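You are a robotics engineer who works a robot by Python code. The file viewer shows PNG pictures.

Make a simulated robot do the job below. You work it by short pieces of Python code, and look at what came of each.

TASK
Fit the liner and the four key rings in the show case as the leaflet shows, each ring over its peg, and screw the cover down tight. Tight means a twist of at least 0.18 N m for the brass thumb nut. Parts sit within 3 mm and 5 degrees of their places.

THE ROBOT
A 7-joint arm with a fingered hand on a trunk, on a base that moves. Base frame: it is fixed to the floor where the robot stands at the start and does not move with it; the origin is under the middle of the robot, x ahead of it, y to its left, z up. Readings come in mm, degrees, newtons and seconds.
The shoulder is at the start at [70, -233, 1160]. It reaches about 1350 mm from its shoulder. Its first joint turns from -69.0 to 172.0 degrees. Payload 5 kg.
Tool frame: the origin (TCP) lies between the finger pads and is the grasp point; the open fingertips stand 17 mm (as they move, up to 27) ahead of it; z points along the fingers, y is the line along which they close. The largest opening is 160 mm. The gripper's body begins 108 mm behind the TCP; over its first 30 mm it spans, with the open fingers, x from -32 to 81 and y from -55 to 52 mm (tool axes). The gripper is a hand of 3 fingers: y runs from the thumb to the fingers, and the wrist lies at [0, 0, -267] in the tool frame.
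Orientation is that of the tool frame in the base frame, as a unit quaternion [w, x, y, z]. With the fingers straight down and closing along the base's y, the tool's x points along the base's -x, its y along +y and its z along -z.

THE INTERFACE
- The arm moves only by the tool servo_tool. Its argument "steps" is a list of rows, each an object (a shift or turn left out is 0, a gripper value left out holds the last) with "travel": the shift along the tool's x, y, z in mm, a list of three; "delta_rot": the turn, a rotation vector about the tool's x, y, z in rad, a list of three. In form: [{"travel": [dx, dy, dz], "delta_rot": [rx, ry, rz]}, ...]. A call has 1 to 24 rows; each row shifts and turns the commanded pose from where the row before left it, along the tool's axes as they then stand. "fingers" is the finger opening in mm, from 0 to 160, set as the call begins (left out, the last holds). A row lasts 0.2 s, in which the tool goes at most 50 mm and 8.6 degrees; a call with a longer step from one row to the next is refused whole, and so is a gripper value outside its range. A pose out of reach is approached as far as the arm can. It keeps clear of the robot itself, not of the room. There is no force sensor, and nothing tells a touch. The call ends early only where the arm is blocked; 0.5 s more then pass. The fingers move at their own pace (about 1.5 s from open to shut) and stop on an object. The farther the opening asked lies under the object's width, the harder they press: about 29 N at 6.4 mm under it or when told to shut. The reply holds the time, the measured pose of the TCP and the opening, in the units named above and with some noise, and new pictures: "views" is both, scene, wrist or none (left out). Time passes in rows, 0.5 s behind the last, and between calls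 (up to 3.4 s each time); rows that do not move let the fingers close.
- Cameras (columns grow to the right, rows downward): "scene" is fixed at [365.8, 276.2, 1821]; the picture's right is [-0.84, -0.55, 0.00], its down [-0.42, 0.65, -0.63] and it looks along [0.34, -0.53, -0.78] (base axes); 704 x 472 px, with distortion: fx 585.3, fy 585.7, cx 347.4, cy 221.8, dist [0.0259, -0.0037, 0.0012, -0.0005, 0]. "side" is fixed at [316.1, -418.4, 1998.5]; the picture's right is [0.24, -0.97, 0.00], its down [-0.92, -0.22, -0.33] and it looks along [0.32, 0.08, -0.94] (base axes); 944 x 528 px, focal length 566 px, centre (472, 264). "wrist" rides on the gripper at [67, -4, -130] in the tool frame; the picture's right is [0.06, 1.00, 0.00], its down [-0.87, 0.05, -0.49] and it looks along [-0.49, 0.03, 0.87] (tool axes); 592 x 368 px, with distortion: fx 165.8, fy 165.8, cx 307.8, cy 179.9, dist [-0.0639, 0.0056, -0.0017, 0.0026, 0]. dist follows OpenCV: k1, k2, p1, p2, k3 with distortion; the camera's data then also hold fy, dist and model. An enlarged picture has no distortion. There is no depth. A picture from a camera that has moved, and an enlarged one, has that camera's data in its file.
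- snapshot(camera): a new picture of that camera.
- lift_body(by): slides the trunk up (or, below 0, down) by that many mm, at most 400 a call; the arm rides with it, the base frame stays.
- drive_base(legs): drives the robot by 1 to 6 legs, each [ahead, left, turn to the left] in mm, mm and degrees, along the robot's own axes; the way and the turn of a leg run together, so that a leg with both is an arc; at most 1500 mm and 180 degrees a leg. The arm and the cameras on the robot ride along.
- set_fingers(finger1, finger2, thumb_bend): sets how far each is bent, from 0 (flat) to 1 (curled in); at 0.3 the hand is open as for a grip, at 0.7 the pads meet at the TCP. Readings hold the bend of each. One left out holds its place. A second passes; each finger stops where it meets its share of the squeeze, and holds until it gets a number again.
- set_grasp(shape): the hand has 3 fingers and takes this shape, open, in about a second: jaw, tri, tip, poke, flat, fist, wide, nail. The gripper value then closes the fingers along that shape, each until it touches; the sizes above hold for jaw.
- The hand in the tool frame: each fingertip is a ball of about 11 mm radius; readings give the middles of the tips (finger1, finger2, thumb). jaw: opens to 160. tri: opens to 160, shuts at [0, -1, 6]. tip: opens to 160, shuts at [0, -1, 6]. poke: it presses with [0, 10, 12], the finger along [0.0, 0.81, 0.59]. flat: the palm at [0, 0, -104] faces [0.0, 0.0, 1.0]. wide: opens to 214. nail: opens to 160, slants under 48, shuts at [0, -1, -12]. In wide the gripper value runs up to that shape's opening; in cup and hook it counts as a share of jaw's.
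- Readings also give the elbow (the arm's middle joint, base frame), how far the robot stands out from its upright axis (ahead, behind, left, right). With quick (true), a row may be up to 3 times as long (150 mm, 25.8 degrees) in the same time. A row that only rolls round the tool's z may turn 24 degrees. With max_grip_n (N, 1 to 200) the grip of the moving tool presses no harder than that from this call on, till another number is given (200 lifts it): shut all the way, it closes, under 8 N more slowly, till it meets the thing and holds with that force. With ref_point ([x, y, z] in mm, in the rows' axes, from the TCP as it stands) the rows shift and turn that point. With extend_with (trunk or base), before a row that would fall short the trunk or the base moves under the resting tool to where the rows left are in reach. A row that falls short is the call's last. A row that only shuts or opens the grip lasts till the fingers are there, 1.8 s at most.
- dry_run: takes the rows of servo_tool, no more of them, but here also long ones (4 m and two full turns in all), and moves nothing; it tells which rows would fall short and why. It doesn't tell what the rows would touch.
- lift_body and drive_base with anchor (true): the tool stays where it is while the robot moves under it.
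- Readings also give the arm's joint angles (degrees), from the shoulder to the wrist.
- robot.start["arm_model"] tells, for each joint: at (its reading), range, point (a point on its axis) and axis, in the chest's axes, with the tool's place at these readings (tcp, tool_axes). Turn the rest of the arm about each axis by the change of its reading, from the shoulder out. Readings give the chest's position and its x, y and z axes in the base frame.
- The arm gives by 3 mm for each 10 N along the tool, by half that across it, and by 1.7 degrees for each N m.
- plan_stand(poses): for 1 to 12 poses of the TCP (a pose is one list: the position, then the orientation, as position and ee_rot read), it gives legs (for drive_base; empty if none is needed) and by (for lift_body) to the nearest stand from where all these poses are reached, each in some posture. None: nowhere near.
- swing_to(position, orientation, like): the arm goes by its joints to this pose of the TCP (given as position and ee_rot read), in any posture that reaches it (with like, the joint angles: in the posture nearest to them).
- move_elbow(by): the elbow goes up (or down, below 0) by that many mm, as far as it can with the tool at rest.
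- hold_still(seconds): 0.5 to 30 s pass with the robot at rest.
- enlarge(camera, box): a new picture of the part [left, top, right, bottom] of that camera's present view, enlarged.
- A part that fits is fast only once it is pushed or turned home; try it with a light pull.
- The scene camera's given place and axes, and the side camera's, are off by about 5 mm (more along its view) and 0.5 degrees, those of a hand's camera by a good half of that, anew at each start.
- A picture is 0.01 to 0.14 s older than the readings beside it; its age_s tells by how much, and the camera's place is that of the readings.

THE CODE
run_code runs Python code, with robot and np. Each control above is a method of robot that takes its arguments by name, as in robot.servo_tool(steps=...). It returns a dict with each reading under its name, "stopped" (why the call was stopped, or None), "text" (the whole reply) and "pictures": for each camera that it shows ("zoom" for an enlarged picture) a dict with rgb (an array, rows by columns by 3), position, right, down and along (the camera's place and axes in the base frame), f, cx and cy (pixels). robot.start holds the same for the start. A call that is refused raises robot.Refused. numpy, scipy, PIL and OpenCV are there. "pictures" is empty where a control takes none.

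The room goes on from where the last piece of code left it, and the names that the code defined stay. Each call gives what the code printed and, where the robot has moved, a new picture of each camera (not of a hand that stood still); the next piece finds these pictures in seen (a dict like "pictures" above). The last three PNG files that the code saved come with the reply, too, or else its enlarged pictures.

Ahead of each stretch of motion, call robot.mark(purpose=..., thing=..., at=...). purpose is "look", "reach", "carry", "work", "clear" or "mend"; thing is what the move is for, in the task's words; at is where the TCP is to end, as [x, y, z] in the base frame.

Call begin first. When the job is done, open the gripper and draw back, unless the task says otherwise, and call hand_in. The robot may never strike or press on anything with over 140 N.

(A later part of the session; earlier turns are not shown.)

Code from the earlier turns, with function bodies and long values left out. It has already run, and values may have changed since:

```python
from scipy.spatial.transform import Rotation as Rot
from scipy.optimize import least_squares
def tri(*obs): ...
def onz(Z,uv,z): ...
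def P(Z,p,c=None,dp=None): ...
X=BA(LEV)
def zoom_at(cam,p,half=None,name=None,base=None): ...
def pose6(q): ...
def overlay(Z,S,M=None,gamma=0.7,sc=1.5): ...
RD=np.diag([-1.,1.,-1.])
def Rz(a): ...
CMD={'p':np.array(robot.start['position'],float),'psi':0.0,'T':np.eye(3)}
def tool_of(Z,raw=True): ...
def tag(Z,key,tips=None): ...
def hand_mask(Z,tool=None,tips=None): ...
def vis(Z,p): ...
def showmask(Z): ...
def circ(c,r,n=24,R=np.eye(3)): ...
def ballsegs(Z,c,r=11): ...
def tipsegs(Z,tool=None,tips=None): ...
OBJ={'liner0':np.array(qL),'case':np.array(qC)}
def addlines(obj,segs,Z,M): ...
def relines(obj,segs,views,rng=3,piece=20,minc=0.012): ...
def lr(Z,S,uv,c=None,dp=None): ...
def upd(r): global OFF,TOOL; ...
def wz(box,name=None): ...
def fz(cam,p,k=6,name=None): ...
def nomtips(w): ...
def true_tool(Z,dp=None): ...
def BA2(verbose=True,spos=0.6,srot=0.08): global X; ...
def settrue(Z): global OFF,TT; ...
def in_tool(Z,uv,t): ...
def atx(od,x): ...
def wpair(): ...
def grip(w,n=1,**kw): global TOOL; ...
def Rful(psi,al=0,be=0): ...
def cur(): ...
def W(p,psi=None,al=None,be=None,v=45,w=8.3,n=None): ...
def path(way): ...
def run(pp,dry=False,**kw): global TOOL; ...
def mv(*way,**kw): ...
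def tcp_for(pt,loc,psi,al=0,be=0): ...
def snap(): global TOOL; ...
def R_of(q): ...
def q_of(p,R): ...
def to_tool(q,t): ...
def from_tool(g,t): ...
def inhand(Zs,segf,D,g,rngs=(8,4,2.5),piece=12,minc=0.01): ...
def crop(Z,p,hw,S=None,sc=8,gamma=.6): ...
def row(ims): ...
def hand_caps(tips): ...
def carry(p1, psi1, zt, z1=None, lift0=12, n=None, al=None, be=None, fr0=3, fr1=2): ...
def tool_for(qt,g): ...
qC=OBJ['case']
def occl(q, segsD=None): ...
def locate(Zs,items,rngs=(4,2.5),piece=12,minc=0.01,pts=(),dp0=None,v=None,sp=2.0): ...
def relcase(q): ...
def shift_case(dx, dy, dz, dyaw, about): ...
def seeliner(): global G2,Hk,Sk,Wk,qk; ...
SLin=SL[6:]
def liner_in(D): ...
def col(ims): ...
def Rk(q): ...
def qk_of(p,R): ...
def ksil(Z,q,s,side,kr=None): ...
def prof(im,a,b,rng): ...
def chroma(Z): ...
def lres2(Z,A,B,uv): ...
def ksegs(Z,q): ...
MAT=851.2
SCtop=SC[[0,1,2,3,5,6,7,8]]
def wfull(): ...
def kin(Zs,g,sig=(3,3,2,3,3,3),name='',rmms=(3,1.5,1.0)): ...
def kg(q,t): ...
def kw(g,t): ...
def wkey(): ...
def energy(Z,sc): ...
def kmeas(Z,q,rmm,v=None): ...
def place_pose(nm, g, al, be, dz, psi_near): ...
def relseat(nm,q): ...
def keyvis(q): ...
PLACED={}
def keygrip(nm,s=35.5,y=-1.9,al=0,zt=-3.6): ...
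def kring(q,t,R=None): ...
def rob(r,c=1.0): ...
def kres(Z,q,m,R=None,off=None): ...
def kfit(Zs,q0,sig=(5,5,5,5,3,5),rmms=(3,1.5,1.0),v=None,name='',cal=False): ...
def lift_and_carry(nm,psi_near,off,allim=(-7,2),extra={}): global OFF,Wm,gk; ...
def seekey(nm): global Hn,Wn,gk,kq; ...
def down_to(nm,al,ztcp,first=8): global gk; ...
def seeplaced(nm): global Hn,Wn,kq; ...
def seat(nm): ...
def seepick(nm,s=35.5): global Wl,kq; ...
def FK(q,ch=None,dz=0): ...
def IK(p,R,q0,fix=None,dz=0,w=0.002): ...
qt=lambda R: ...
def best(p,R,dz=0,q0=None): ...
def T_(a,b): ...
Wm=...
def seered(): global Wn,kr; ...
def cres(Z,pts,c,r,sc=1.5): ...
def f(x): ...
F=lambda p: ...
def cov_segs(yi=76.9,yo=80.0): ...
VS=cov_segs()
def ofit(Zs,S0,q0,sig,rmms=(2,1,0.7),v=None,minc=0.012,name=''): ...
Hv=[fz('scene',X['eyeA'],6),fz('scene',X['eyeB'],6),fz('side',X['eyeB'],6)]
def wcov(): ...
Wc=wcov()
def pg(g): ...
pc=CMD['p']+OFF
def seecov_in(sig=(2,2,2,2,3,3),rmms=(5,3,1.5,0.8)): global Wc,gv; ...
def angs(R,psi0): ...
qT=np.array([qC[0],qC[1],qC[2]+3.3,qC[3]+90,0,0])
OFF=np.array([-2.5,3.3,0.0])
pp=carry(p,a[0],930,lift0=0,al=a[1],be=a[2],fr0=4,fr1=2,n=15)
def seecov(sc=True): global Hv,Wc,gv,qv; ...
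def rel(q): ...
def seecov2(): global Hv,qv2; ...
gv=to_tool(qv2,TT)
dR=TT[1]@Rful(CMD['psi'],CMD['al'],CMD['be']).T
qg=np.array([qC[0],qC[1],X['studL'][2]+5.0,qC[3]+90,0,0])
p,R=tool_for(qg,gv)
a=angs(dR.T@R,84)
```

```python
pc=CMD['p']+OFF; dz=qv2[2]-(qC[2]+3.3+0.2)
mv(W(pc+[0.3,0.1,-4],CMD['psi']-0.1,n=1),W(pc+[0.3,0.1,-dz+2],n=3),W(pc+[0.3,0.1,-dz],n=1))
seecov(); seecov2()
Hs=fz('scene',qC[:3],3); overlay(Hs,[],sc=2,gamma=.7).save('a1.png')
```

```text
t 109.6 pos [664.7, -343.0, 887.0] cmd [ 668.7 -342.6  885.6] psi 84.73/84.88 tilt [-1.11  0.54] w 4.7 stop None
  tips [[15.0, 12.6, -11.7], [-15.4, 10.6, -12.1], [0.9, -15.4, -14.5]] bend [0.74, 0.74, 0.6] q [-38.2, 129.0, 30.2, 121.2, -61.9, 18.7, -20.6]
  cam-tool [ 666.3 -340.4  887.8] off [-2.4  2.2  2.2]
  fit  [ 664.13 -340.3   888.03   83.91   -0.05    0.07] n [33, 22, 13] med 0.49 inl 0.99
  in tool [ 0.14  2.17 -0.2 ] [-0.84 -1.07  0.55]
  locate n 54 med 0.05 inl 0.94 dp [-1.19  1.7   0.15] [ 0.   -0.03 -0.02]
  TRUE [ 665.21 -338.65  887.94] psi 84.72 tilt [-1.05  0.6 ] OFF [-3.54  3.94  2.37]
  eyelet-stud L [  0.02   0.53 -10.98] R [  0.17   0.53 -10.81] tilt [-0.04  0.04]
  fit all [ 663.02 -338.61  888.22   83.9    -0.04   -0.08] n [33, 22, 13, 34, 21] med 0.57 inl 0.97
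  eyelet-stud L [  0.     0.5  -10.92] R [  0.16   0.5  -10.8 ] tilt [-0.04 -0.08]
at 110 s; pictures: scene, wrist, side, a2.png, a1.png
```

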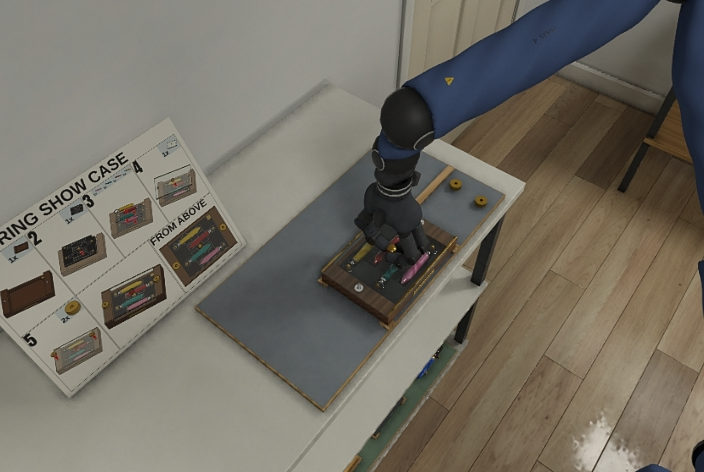

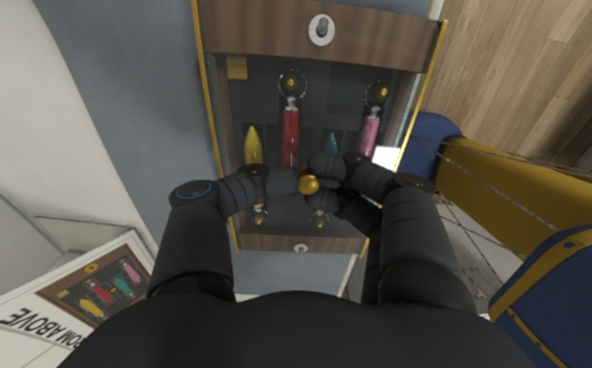

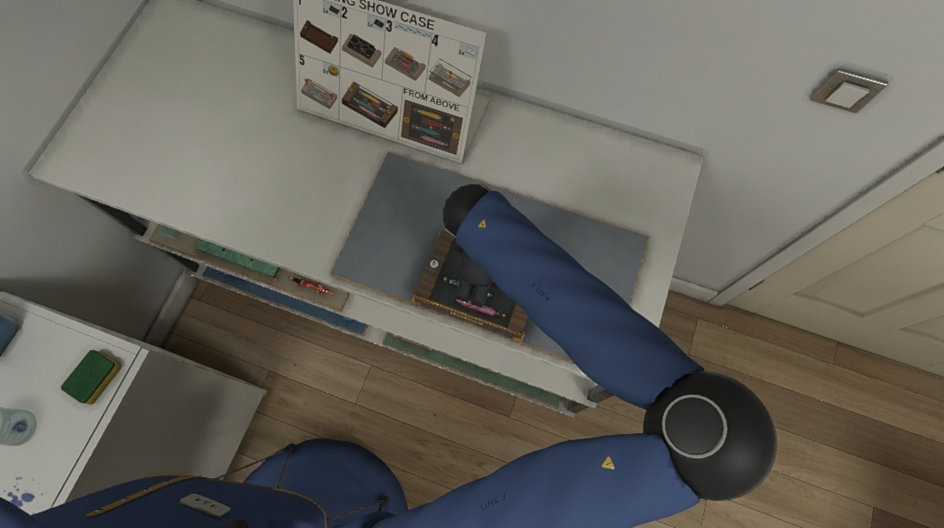

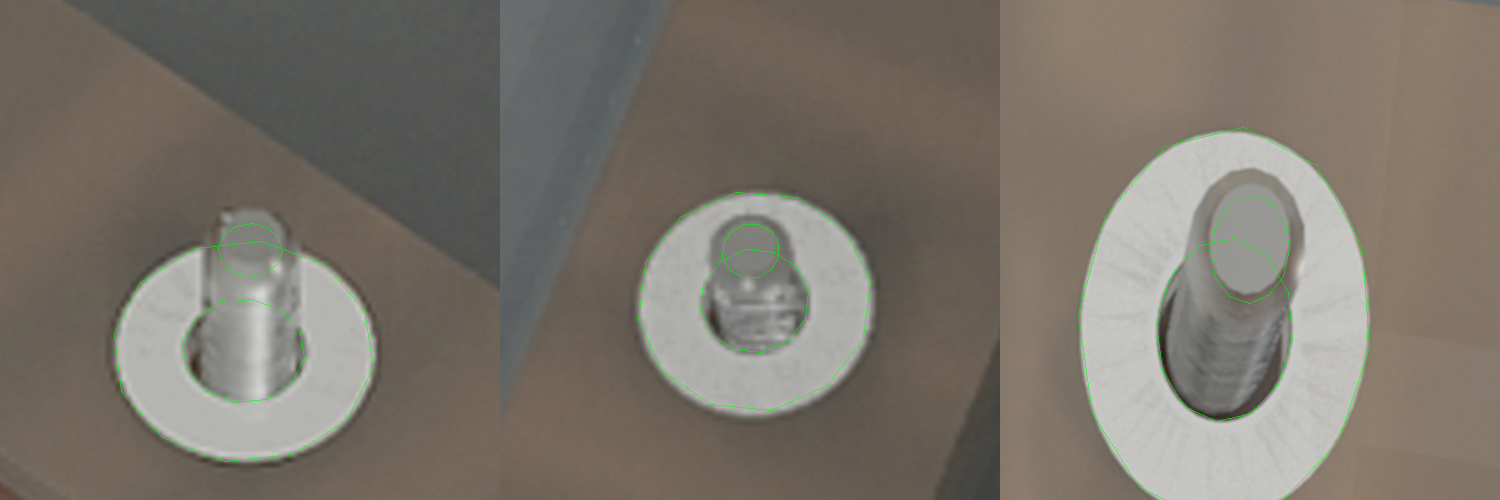

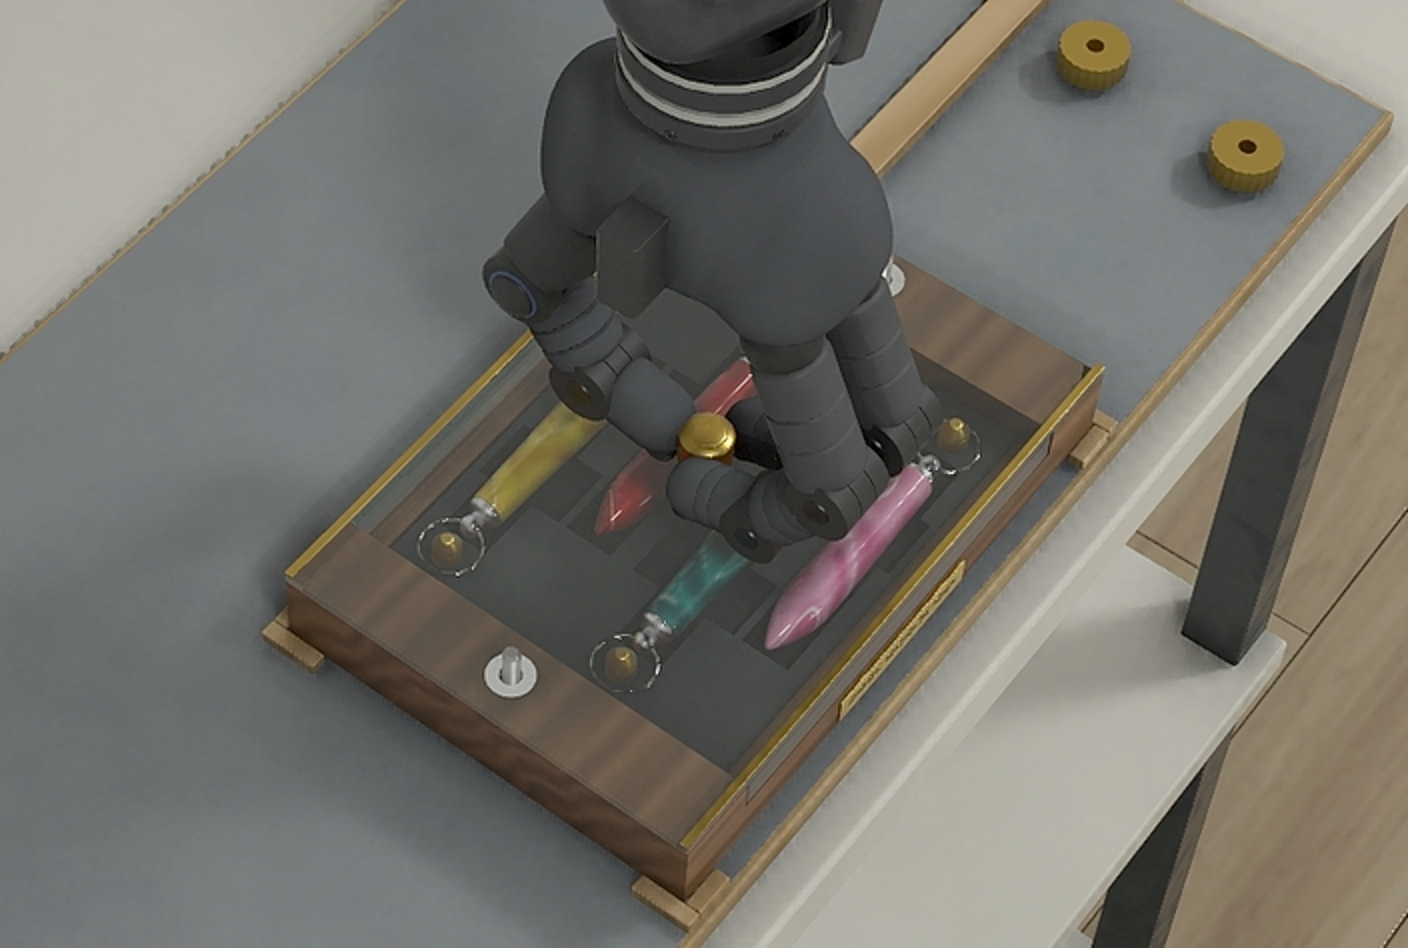

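```python
robot.mark(purpose='clear',thing='cover',at=[float(v) for v in CMD['p']+OFF+[0,0,30]])
grip(26)
seecov(); seecov2()
Hc1=zoom_at('scene',pose6(qC)(np.array([-80,100,0.])),10,None,base=robot.start['pictures']['scene'])
S=[]
for z in(0,5): S+=[[[-80,117.3,z],[-80,60,z]],[[-80,117.3,z],[-20,117.3,z]]]
overlay(Hc1,pose6(qC)(np.array(S)),sc=2,gamma=.6).save('a1.png')
Hn_=zoom_at('scene',(X['nut1']+X['nut2'])/2,8,None,base=robot.start['pictures']['scene']); overlay(Hn_,[],sc=2,gamma=.7).save('a3.png')
```

```text
t 111.1 pos [664.3, -343.5, 886.7] cmd [ 668.7 -342.6  885.6] psi 84.73/84.88 tilt [-1.03  0.45] w 30.1 stop None
  tips [[15.0, 23.8, -11.3], [-15.5, 24.2, -12.3], [0.2, -30.0, -14.8]] bend [0.69, 0.69, 0.5] q [-38.2, 128.9, 30.1, 121.3, -61.8, 18.4, -20.5]
  fit  [ 664.73 -341.61  889.71   83.83   -0.12    0.2 ] n [36, 22, 20] med 0.5 inl 0.96
  in tool [-0.44  1.72 -1.36] [-0.88 -0.75  0.6 ]
  locate n 60 med 0.05 inl 0.95 dp [-1.63  2.81 -1.98] [ 0.04 -0.02 -0.01]
  TRUE [ 664.8  -339.28  886.39] psi 84.69 tilt [-0.87  0.59] OFF [-3.94  3.31  0.82]
  eyelet-stud L [  0.29   0.43 -11.47] R [  0.17   0.43 -11.12] tilt [-0.08  0.18]
  fit all [ 663.09 -338.72  887.75   83.85   -0.12    0.06] n [36, 22, 20, 34, 20] med 0.54 inl 0.98
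  eyelet-stud L [  0.16   0.4  -11.55] R [  0.17   0.4  -11.1 ] tilt [-0.12  0.06]
at 111 s; pictures: scene, wrist, side, a2.png, a1.png, a3.png
```

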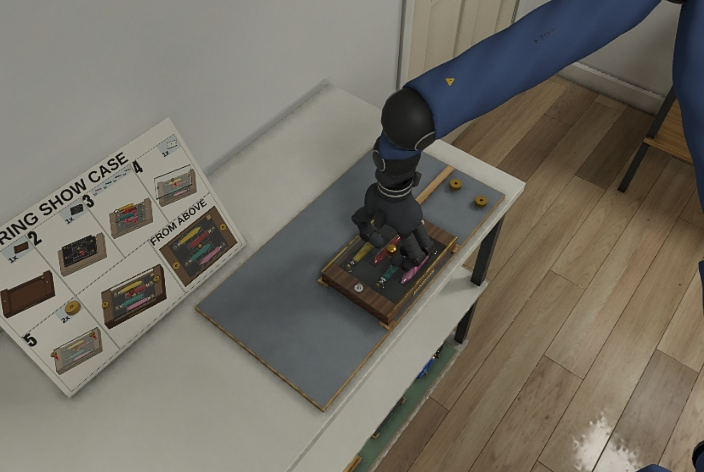

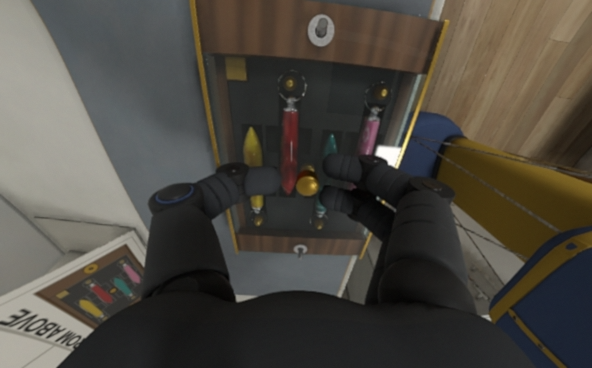

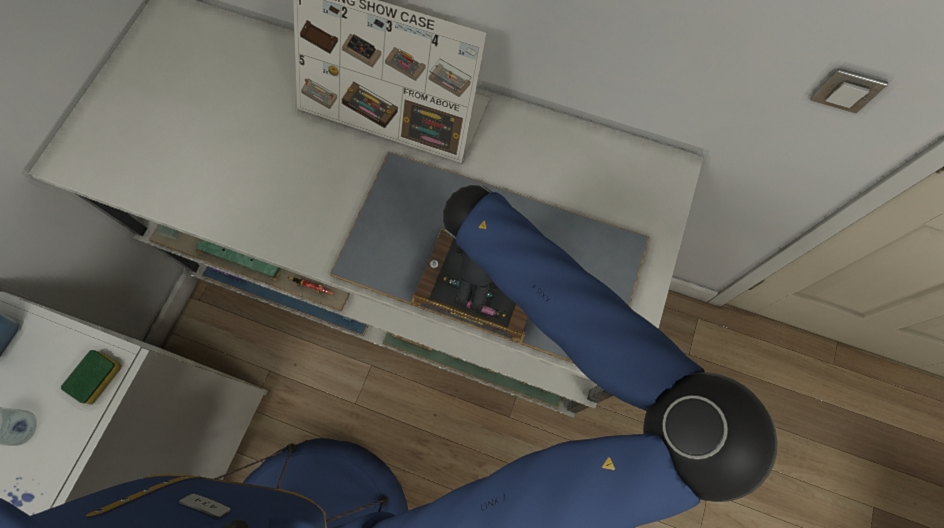

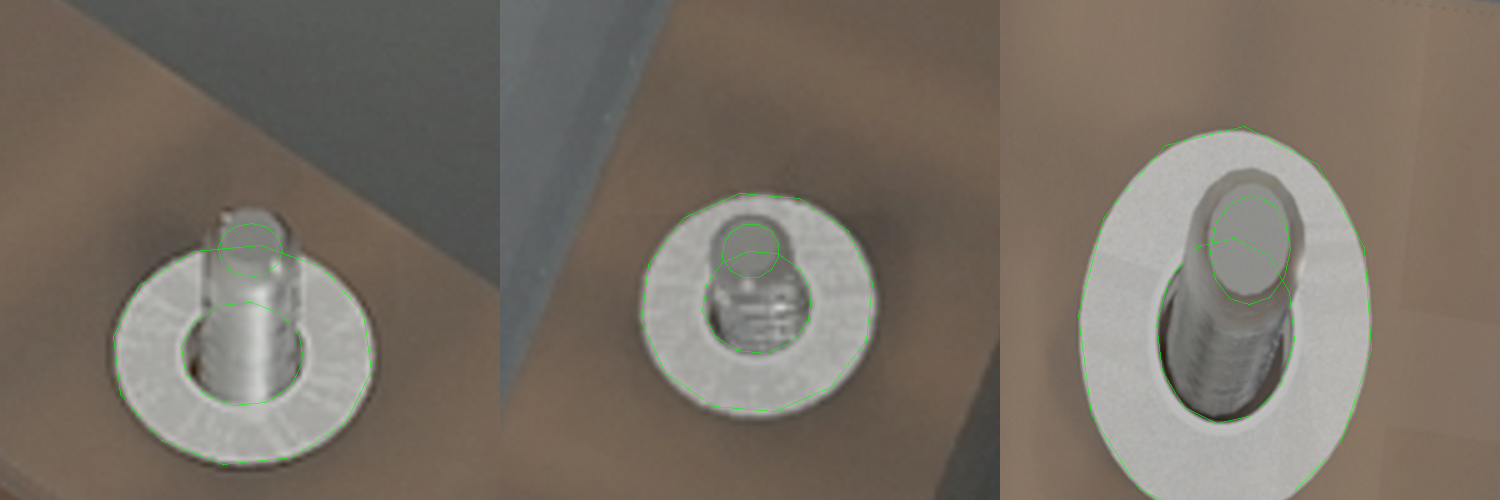

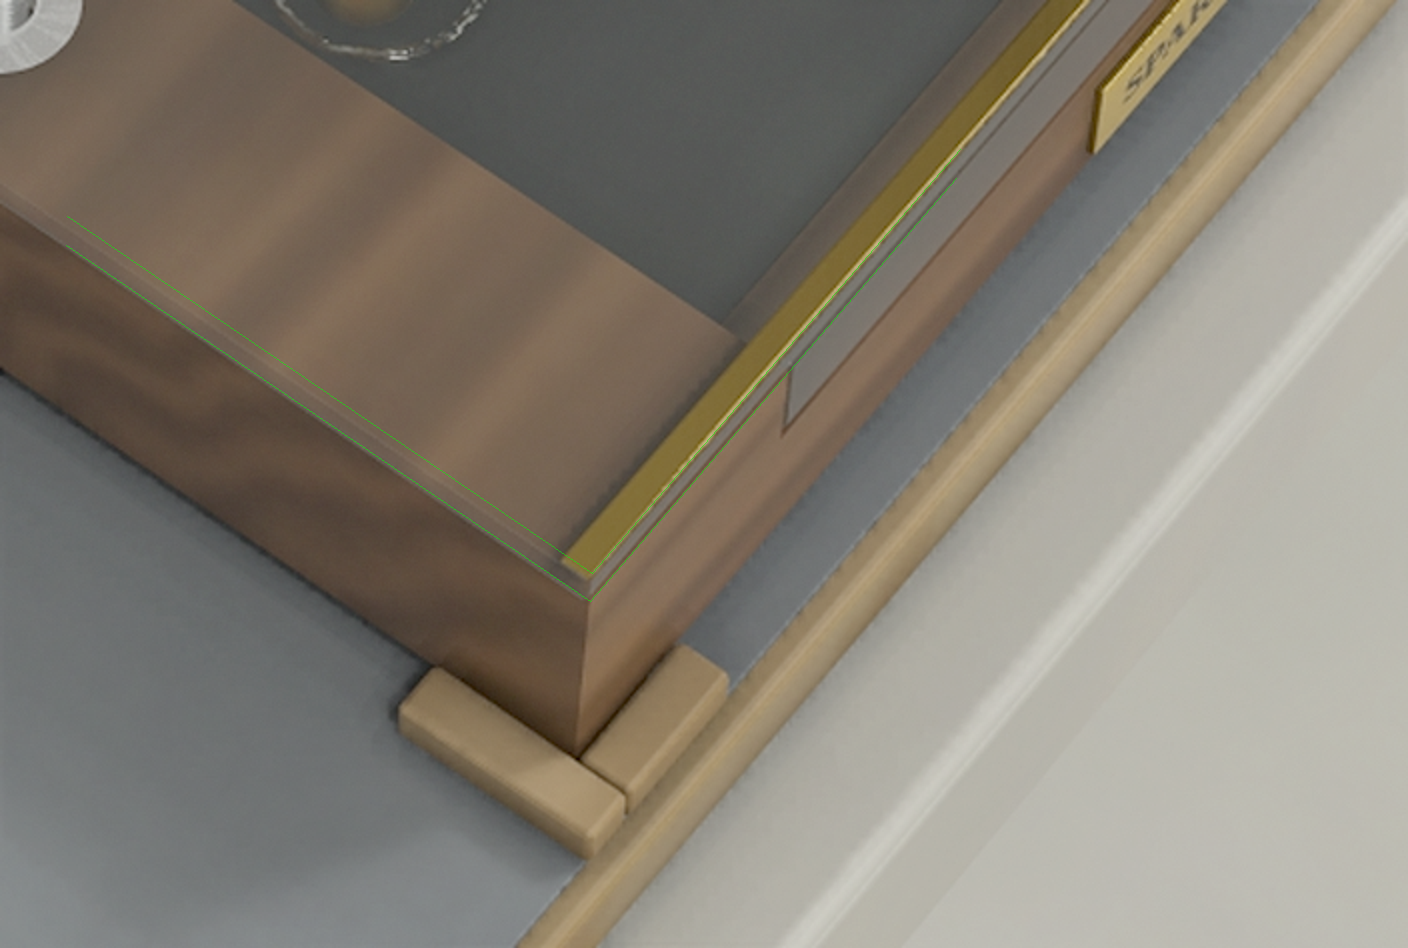

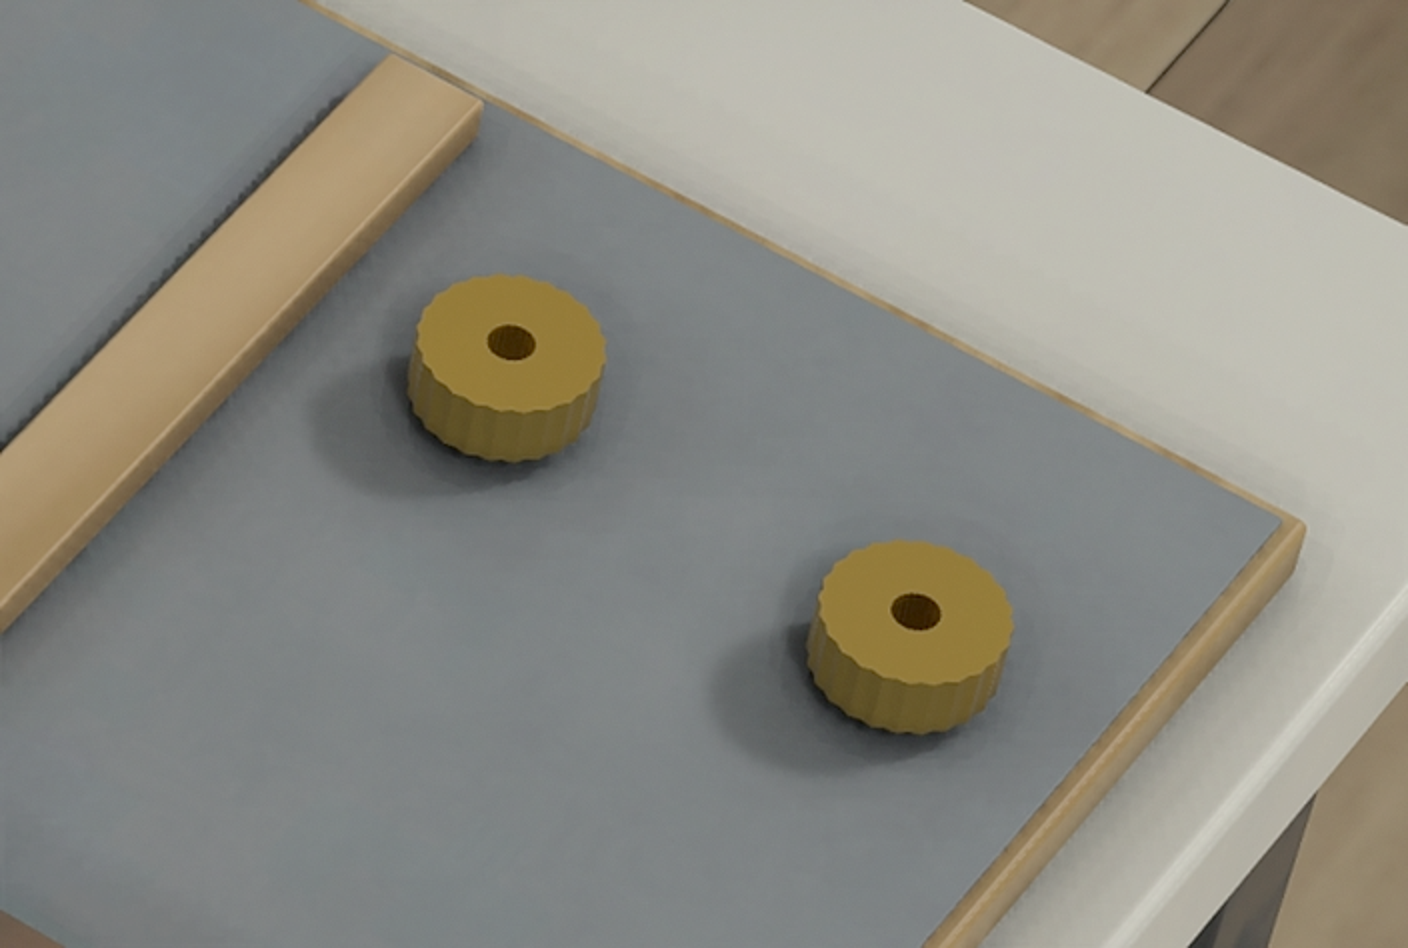

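```python
OBJ['cover']=qv2.copy()
top1=[(416,343),(440,296),(510,275),(580,299),(606,352),(577,394),(510,412),(440,392)]; bot1=[(409,385),(440,440),(510,462),(570,444),(598,405)]; h1=[(487,342),(511,325),(536,342),(511,360)]
top2=[(819,606),(842,562),(915,541),(985,566),(1014,625),(985,667),(915,685),(845,662)]; bot2=[(808,652),(842,712),(915,734),(975,714),(1003,672)]; h2=[(891,611),(916,593),(941,611),(916,630)]
for nm,tp,bt,hh in(('nut1',top1,bot1,h1),('nut2',top2,bot2,h2)):
    z1=X[nm][2]
    s=least_squares(lambda x:np.r_[cres(Hn_,tp,np.array([x[0],x[1],z1]),x[2],2),cres(Hn_,bt,np.array([x[0],x[1],x[3]]),x[2],2),cres(Hn_,hh,np.array([x[0],x[1],z1]),x[4],2)],[*X[nm][:2],13,854,3]); print(nm,s.x.round(2),abs(s.fun).max().round(2))
print(tri((Hv[0],P(Hv[0],X['studL'])+np.array([2,-15])/5),(Hv[1],P(Hv[1],X['studL'])+np.array([0,-9])/5)))
print(onz(Wc[1],P(Wc[1],X['studR'])+np.array([0,-12])/2,900.4),X['studR'],X['studL'])
for rp in (None,[0,2.1,0]):
    for tr in ([0,0,0],[0,0,0.1],[0.8,0.2,0.1]):
        try:
            kw_={'ref_point':rp} if rp else {}
            print(rp,tr,robot.dry_run(steps=[{'travel':tr,'delta_rot':[0,0,0.41]}],**kw_)['text'][:200])
        except Exception as e: print(rp,tr,'ERR',e)
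Sn=fz('side',(X['nut1']+X['nut2'])/2,6); overlay(Sn,[],sc=1.5,gamma=.7).save('a1.png')
```

```text
nut1 [ 644.97 -598.26   13.13  854.91    3.37] 1.05
nut2 [ 576.89 -582.84   13.12  854.78    3.38] 0.85
(array([ 673.837, -237.583,  900.738]), array([0.082, 0.082]))
[ 652.076 -440.802  900.4  ] [ 651.937 -440.716  899.077] [ 673.829 -237.491  899.077]
None [0, 0, 0] every row is in reach
fingertips at the last pose, as now bent (base frame): [[637.0, -344.0, 898.0], [651.0, -318.0, 898.0], [691.0, -357.0, 899.0]]
None [0, 0, 0.1] every row is in reach
fingertips at the last pose, as now bent (base frame): [[637.0, -344.0, 898.0], [651.0, -318.0, 898.0], [691.0, -357.0, 899.0]]
None [0.8, 0.2, 0.1] every row is in reach
fingertips at the last pose, as now bent (base frame): [[637.0, -345.0, 898.0], [651.0, -319.0, 898.0], [691.0, -358.0, 899.0]]
[0, 2.1, 0] [0, 0, 0] every row is in reach
fingertips at the last pose, as now bent (base frame): [[637.0, -345.0, 898.0], [651.0, -319.0, 898.0], [691.0, -358.0, 899.0]]
[0, 2.1, 0] [0, 0, 0.1] every row is in reach
fingertips at the last pose, as now bent (base frame): [[637.0, -345.0, 898.0], [651.0, -319.0, 898.0], [691.0, -358.0, 899.0]]
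[0, 2.1, 0] [0.8, 0.2, 0.1] every row is in reach
fingertips at the last pose, as now bent (base frame): [[636.0, -346.0, 898.0], [651.0, -319.0, 898.0], [691.0, -359.0, 899.0]]
at 111 s; pictures: scene, wrist, side, a1.png
```

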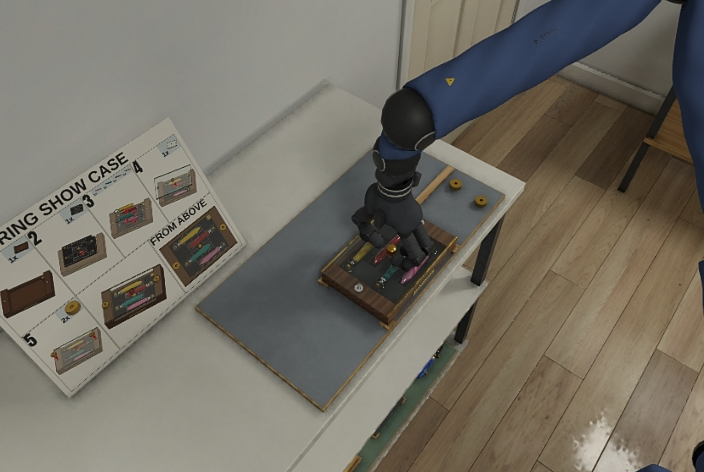

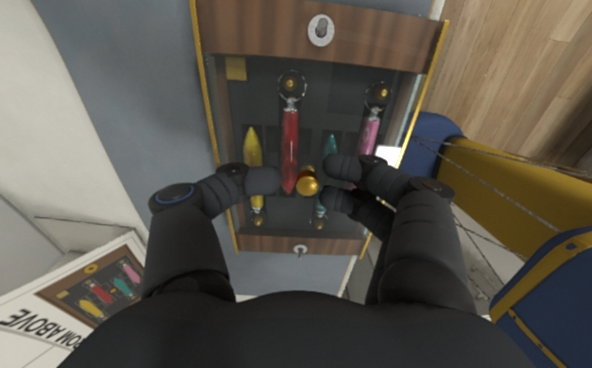

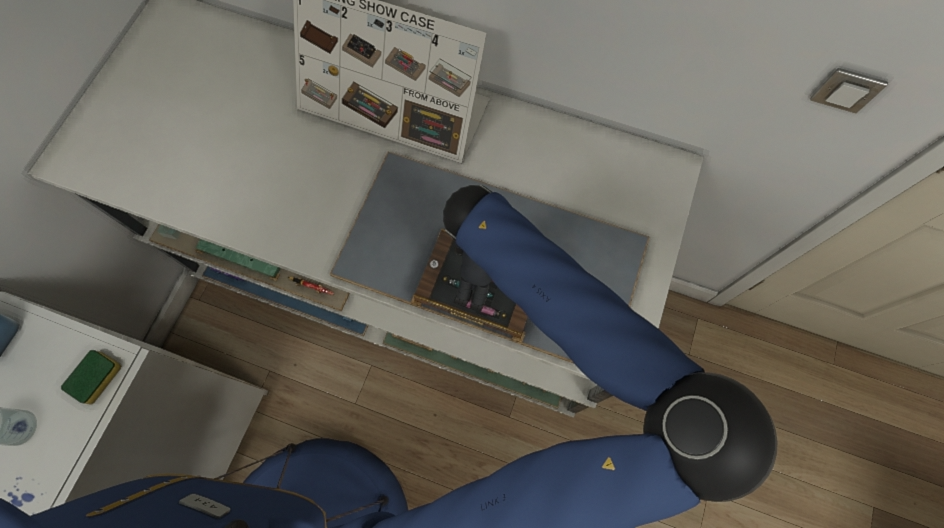

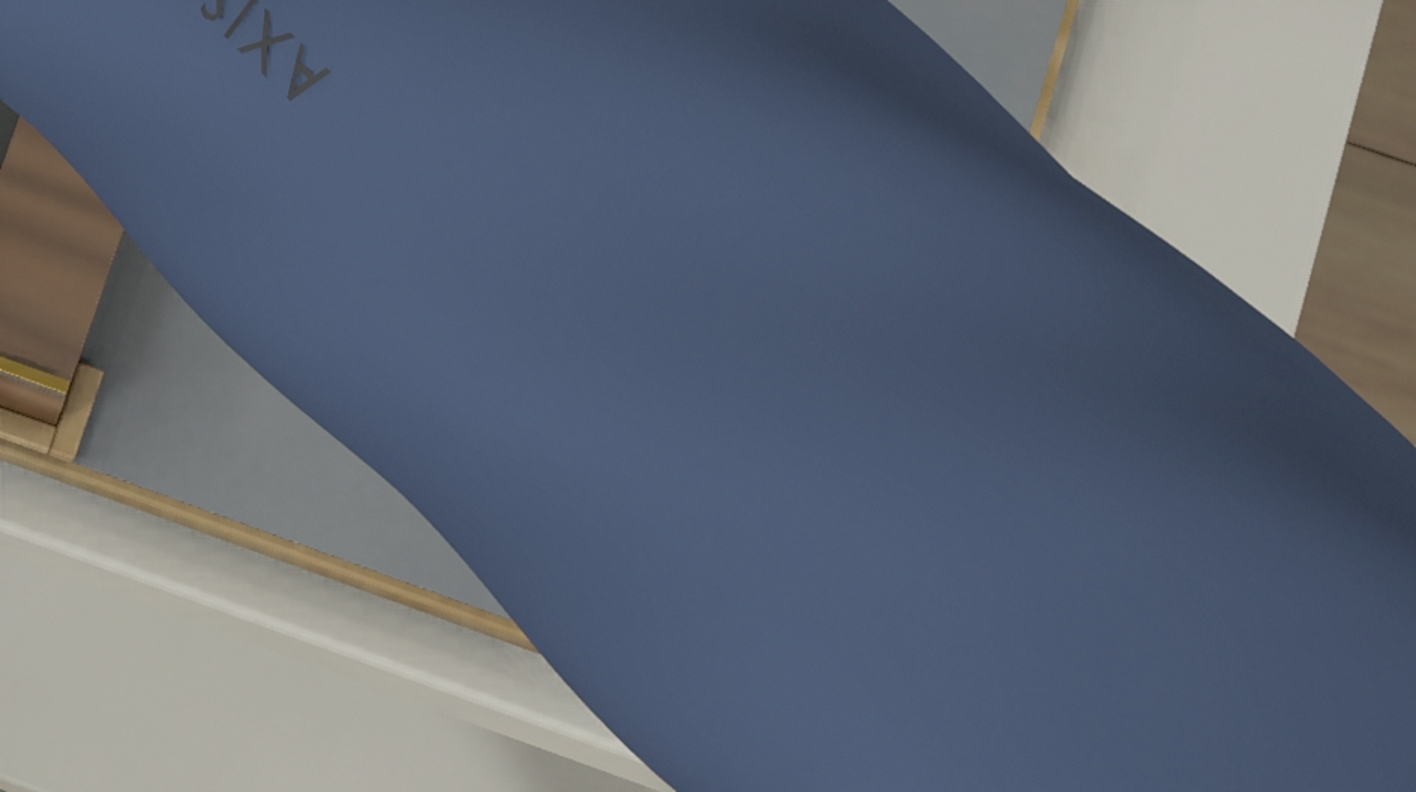

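```python
X['studL']=np.array([673.83,-237.55,900.65]); X['studR']=np.array([652.0,-440.75,900.6])
X['nut1']=np.array([644.9,-598.3,864.8]); X['nut2']=np.array([576.9,-582.85,864.8])
pc=CMD['p']+OFF
pn=tcp_for(np.r_[X['nut1'][:2],MAT+0.8],[0,0.9,0],178,0)
mv(W(pc+[0,0,12],al=0,be=0,n=1),W(pc+[0,0,29],n=1))
robot.mark(purpose='reach',thing='first thumb nut',at=[float(v) for v in pn])
OFF=np.array([-2.5,1.5,0.3])
pp=carry(pn+[0,0,24],178,920,lift0=0,al=0,be=0,fr0=1,fr1=2,n=11)
print(np.round(pp,1))
if 'every row' in run(pp,dry=True)['text']: run(pp,fingers=32)
```

```text
t 112.0 pos [664.7, -342.8, 914.7] cmd [ 668.7 -342.6  914.6] psi 84.65/84.88 tilt [ 0.16 -0.01] w 23.7 stop None
  tips [[14.5, 23.2, -11.9], [-15.0, 23.0, -11.5], [0.5, -25.1, -12.9]] bend [0.69, 0.69, 0.54] q [-35.3, 129.1, 30.3, 121.9, -63.2, 19.6, -20.3]
  cam-tool [ 665.6 -340.7  915.5] off [-3.1  1.9  0.9]
[[ 668.1 -349.8  919.7   93.3    0.     0. ]
 [ 666.5 -369.2  919.7  101.8    0.     0. ]
 [ 664.1 -398.   919.7  110.3    0.     0. ]
 [ 661.2 -432.8  919.7  118.7    0.     0. ]
 [ 658.1 -470.7  919.7  127.2    0.     0. ]
 [ 654.9 -508.7  919.7  135.7    0.     0. ]
 [ 652.  -543.5  919.7  144.1    0.     0. ]
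 [ 649.6 -572.2  919.7  152.6    0.     0. ]
 [ 648.  -591.7  919.7  161.1    0.     0. ]
 [ 647.4 -598.9  897.7  169.5    0.     0. ]
 [ 647.4 -598.9  875.7  178.     0.     0. ]]
every row is in reach
fingertips at the last pose, as now bent (base frame): [[657.0, -622.0, 888.0], [627.0, -621.0, 888.0], [644.0, -574.0, 889.0]]
t 114.7 pos [643.1, -598.4, 877.2] cmd [ 647.4 -598.9  875.7] psi 177.94/178.00 tilt [ 0.23 -0.12] w 29.6 stop None
  tips [[14.8, 26.2, -11.1], [-15.3, 26.7, -12.1], [0.0, -27.7, -13.0]] bend [0.67, 0.67, 0.52] q [-16.2, 116.0, 2.2, 110.5, -66.6, 17.3, -143.4]
  cam-tool [ 643.8 -596.5  877.2] off [-3.7  2.4  1.5]
at 115 s; pictures: scene, wrist, side
```

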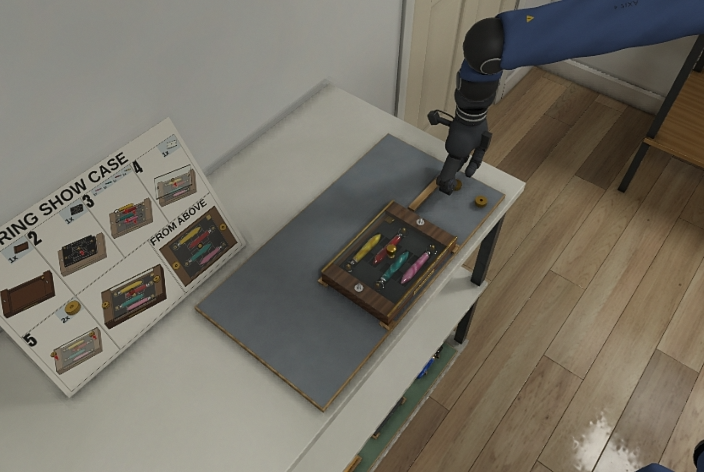

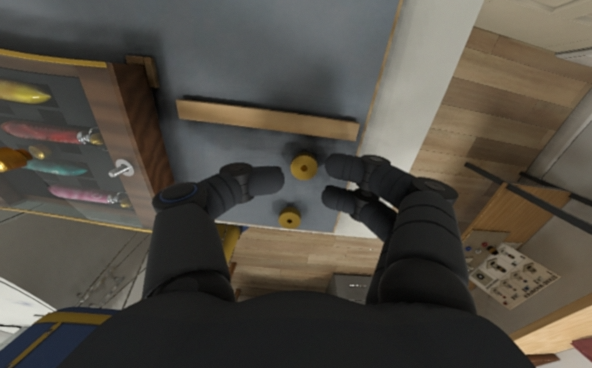

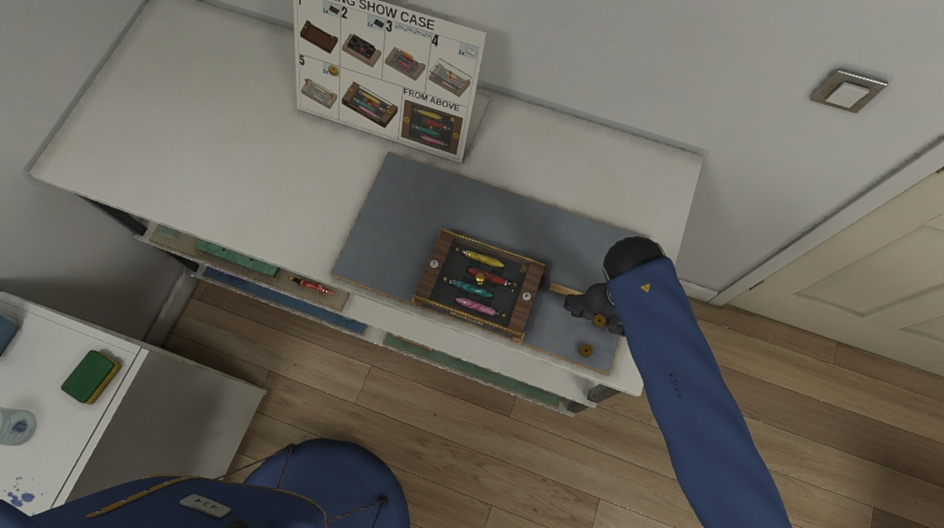

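```python
def nut_segs(R=12.95,r=3.37): return np.r_[circ(np.zeros(3),R*1.0029,24),circ(np.zeros(3),r*1.016,10)]
NS=nut_segs()
def wnut(): return wz([272,140,340,215])
Wa=[wz([0,40,190,240]),wnut(),wz([270,198,310,238])]
q1=np.r_[X['nut1'],0,0,0]; q2=np.r_[X['nut2'],0,0,0]
locate(Wa[:1],[(qC,SCtop),(OBJ['cover'],VS)],dp0=np.r_[CMD['p']+OFF-TOOL[0],0,0,0],rngs=(8,5,3,2))
for Z in Wa: Z['dp']=Wa[0]['dp']
Sn=fz('side',(X['nut1']+X['nut2'])/2,8); Sn['tool']=TT
qa=ofit([Wa[1]],NS,q1,(3,3,3,.01,.01,.01),rmms=(3,1.5,1),name='n1 wrist')
qb=ofit([Wa[1],Sn],NS,q1,(3,3,3,.01,.01,.01),rmms=(3,1.5,1),name='n1 both')
qc=ofit([Wa[2],Sn,Hn_],NS,q2,(3,3,3,.01,.01,.01),rmms=(2,1.5,1),name='n2 all')
qd=ofit([Sn,Hn_],NS,q1,(3,3,3,.01,.01,.01),rmms=(1.5,1),name='n1 room')
overlay(Wa[1],pose6(qb)(NS),sc=2,gamma=.7).save('a1.png'); overlay(Sn,np.r_[pose6(qb)(NS),pose6(qc)(NS)],sc=1.5,gamma=.7).save('a2.png')
```

```text
locate n 80 med 0.09 inl 0.94 dp [ 0.42 -3.43 -0.43] [-0.01  0.06 -0.1 ]
  TRUE [ 644.07 -599.83  876.85] psi 177.88 tilt [ 0.11 -0.16] OFF [-3.37 -0.92  1.15]
  fit n1 wrist [ 644.77 -598.53  865.6     0.      0.      0.  ] n [34] med 0.06 inl 1.0
  fit n1 both [ 644.6  -598.43  865.19   -0.     -0.      0.  ] n [34, 27] med 0.5 inl 1.0
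  fit n2 all [ 576.57 -582.69  865.23   -0.      0.      0.  ] n [34, 34, 32] med 0.65 inl 0.92
  fit n1 room [ 644.83 -598.23  864.91    0.      0.     -0.  ] n [27, 32] med 0.28 inl 1.0
at 115 s; pictures: a1.png, a2.png
```

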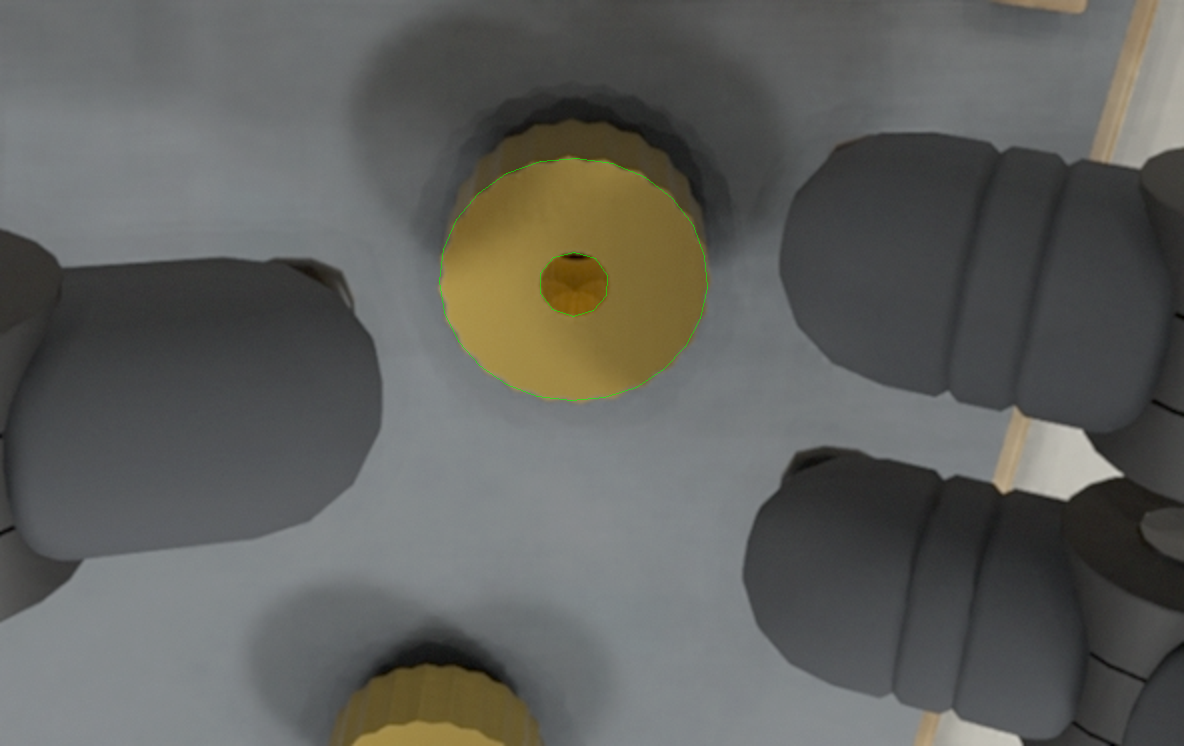

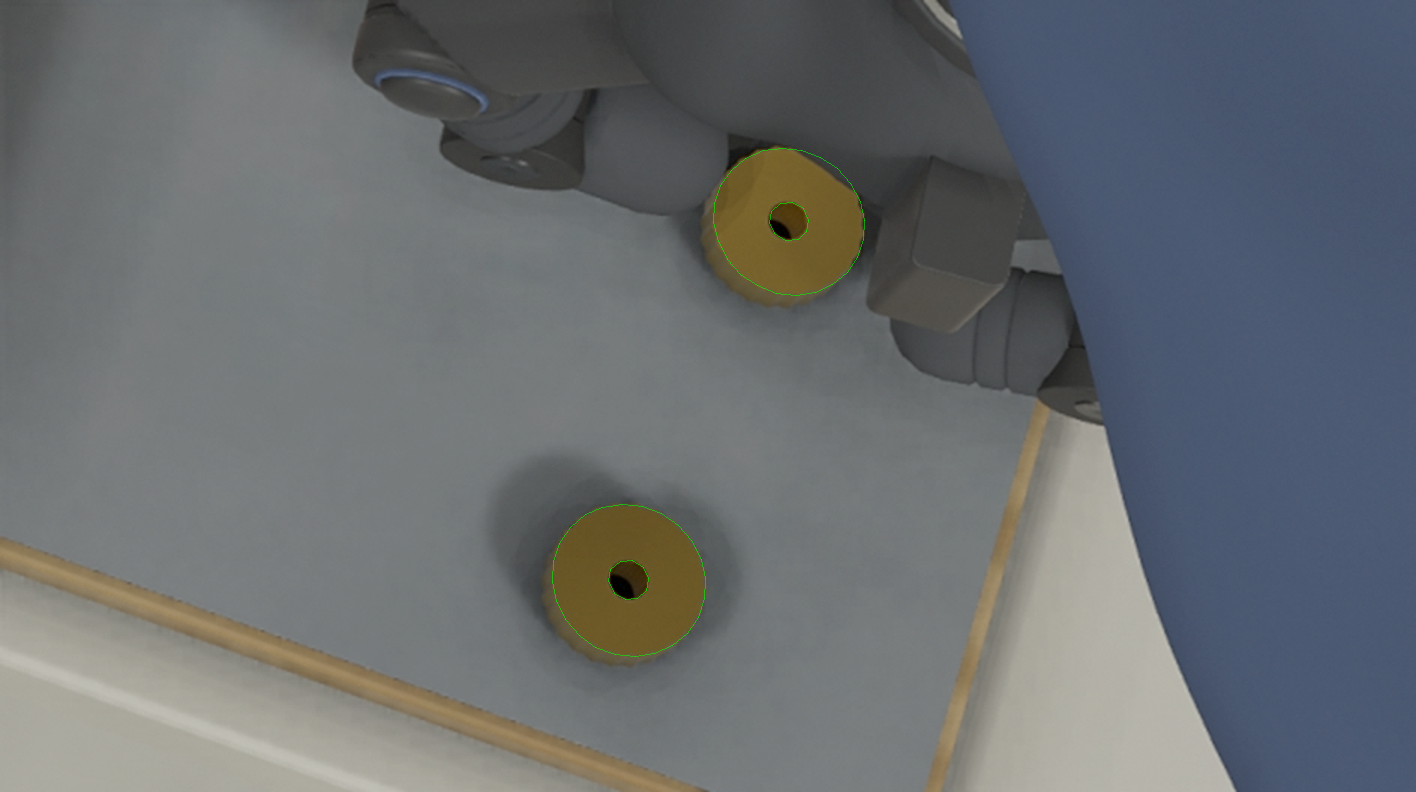

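```python
X['nut1']=np.array([644.7,-598.45,865.0]); X['nut2']=np.array([576.7,-582.75,865.0])
pn=tcp_for(np.r_[X['nut1'][:2],MAT+0.4],[0,0.9,0],178,0)
mv(W(pn+[0,0,13],n=1),W(pn+[0,0,3],n=1),W(pn,n=1))
def nut_in(g0,sig=(3,3,3,.01,3,3),rmms=(3,1.5,1)):
    global Wm,gn
    Wm=wnut(); Wm.pop('dp',None)
    gn=to_tool(ofit([Wm],NS,from_tool(g0,TOOL),sig,rmms=rmms,v=lambda Z,p:True),TOOL); pg(gn)
    overlay(Wm,pose6(from_tool(gn,TOOL))(NS),sc=2,gamma=.7).save('a1.png'); return gn
nut_in((np.array([0,0.9,-13.4]),RD.T),sig=(3,3,3,.01,.2,.2))
```

```text
t 115.8 pos [643.9, -595.8, 851.1] cmd [ 648.1 -596.6  850.4] psi 177.94/178.00 tilt [ 0.11 -0.12] w 29.7 stop None
  tips [[14.6, 26.4, -11.8], [-15.3, 26.7, -12.1], [0.0, -27.7, -13.0]] bend [0.67, 0.67, 0.52] q [-18.9, 115.4, 2.6, 110.6, -64.8, 15.6, -142.9]
  cam-tool [ 643.5 -595.7  850.9] off [-4.6  0.9  0.5]
  fit  [ 643.78 -596.56  865.78  178.02   -0.21   -0.11] n [34] med 0.07 inl 0.97
  in tool [  0.35   0.86 -14.86] [-0.    0.01  0.03]
at 116 s; pictures: scene, wrist, side, a1.png
```

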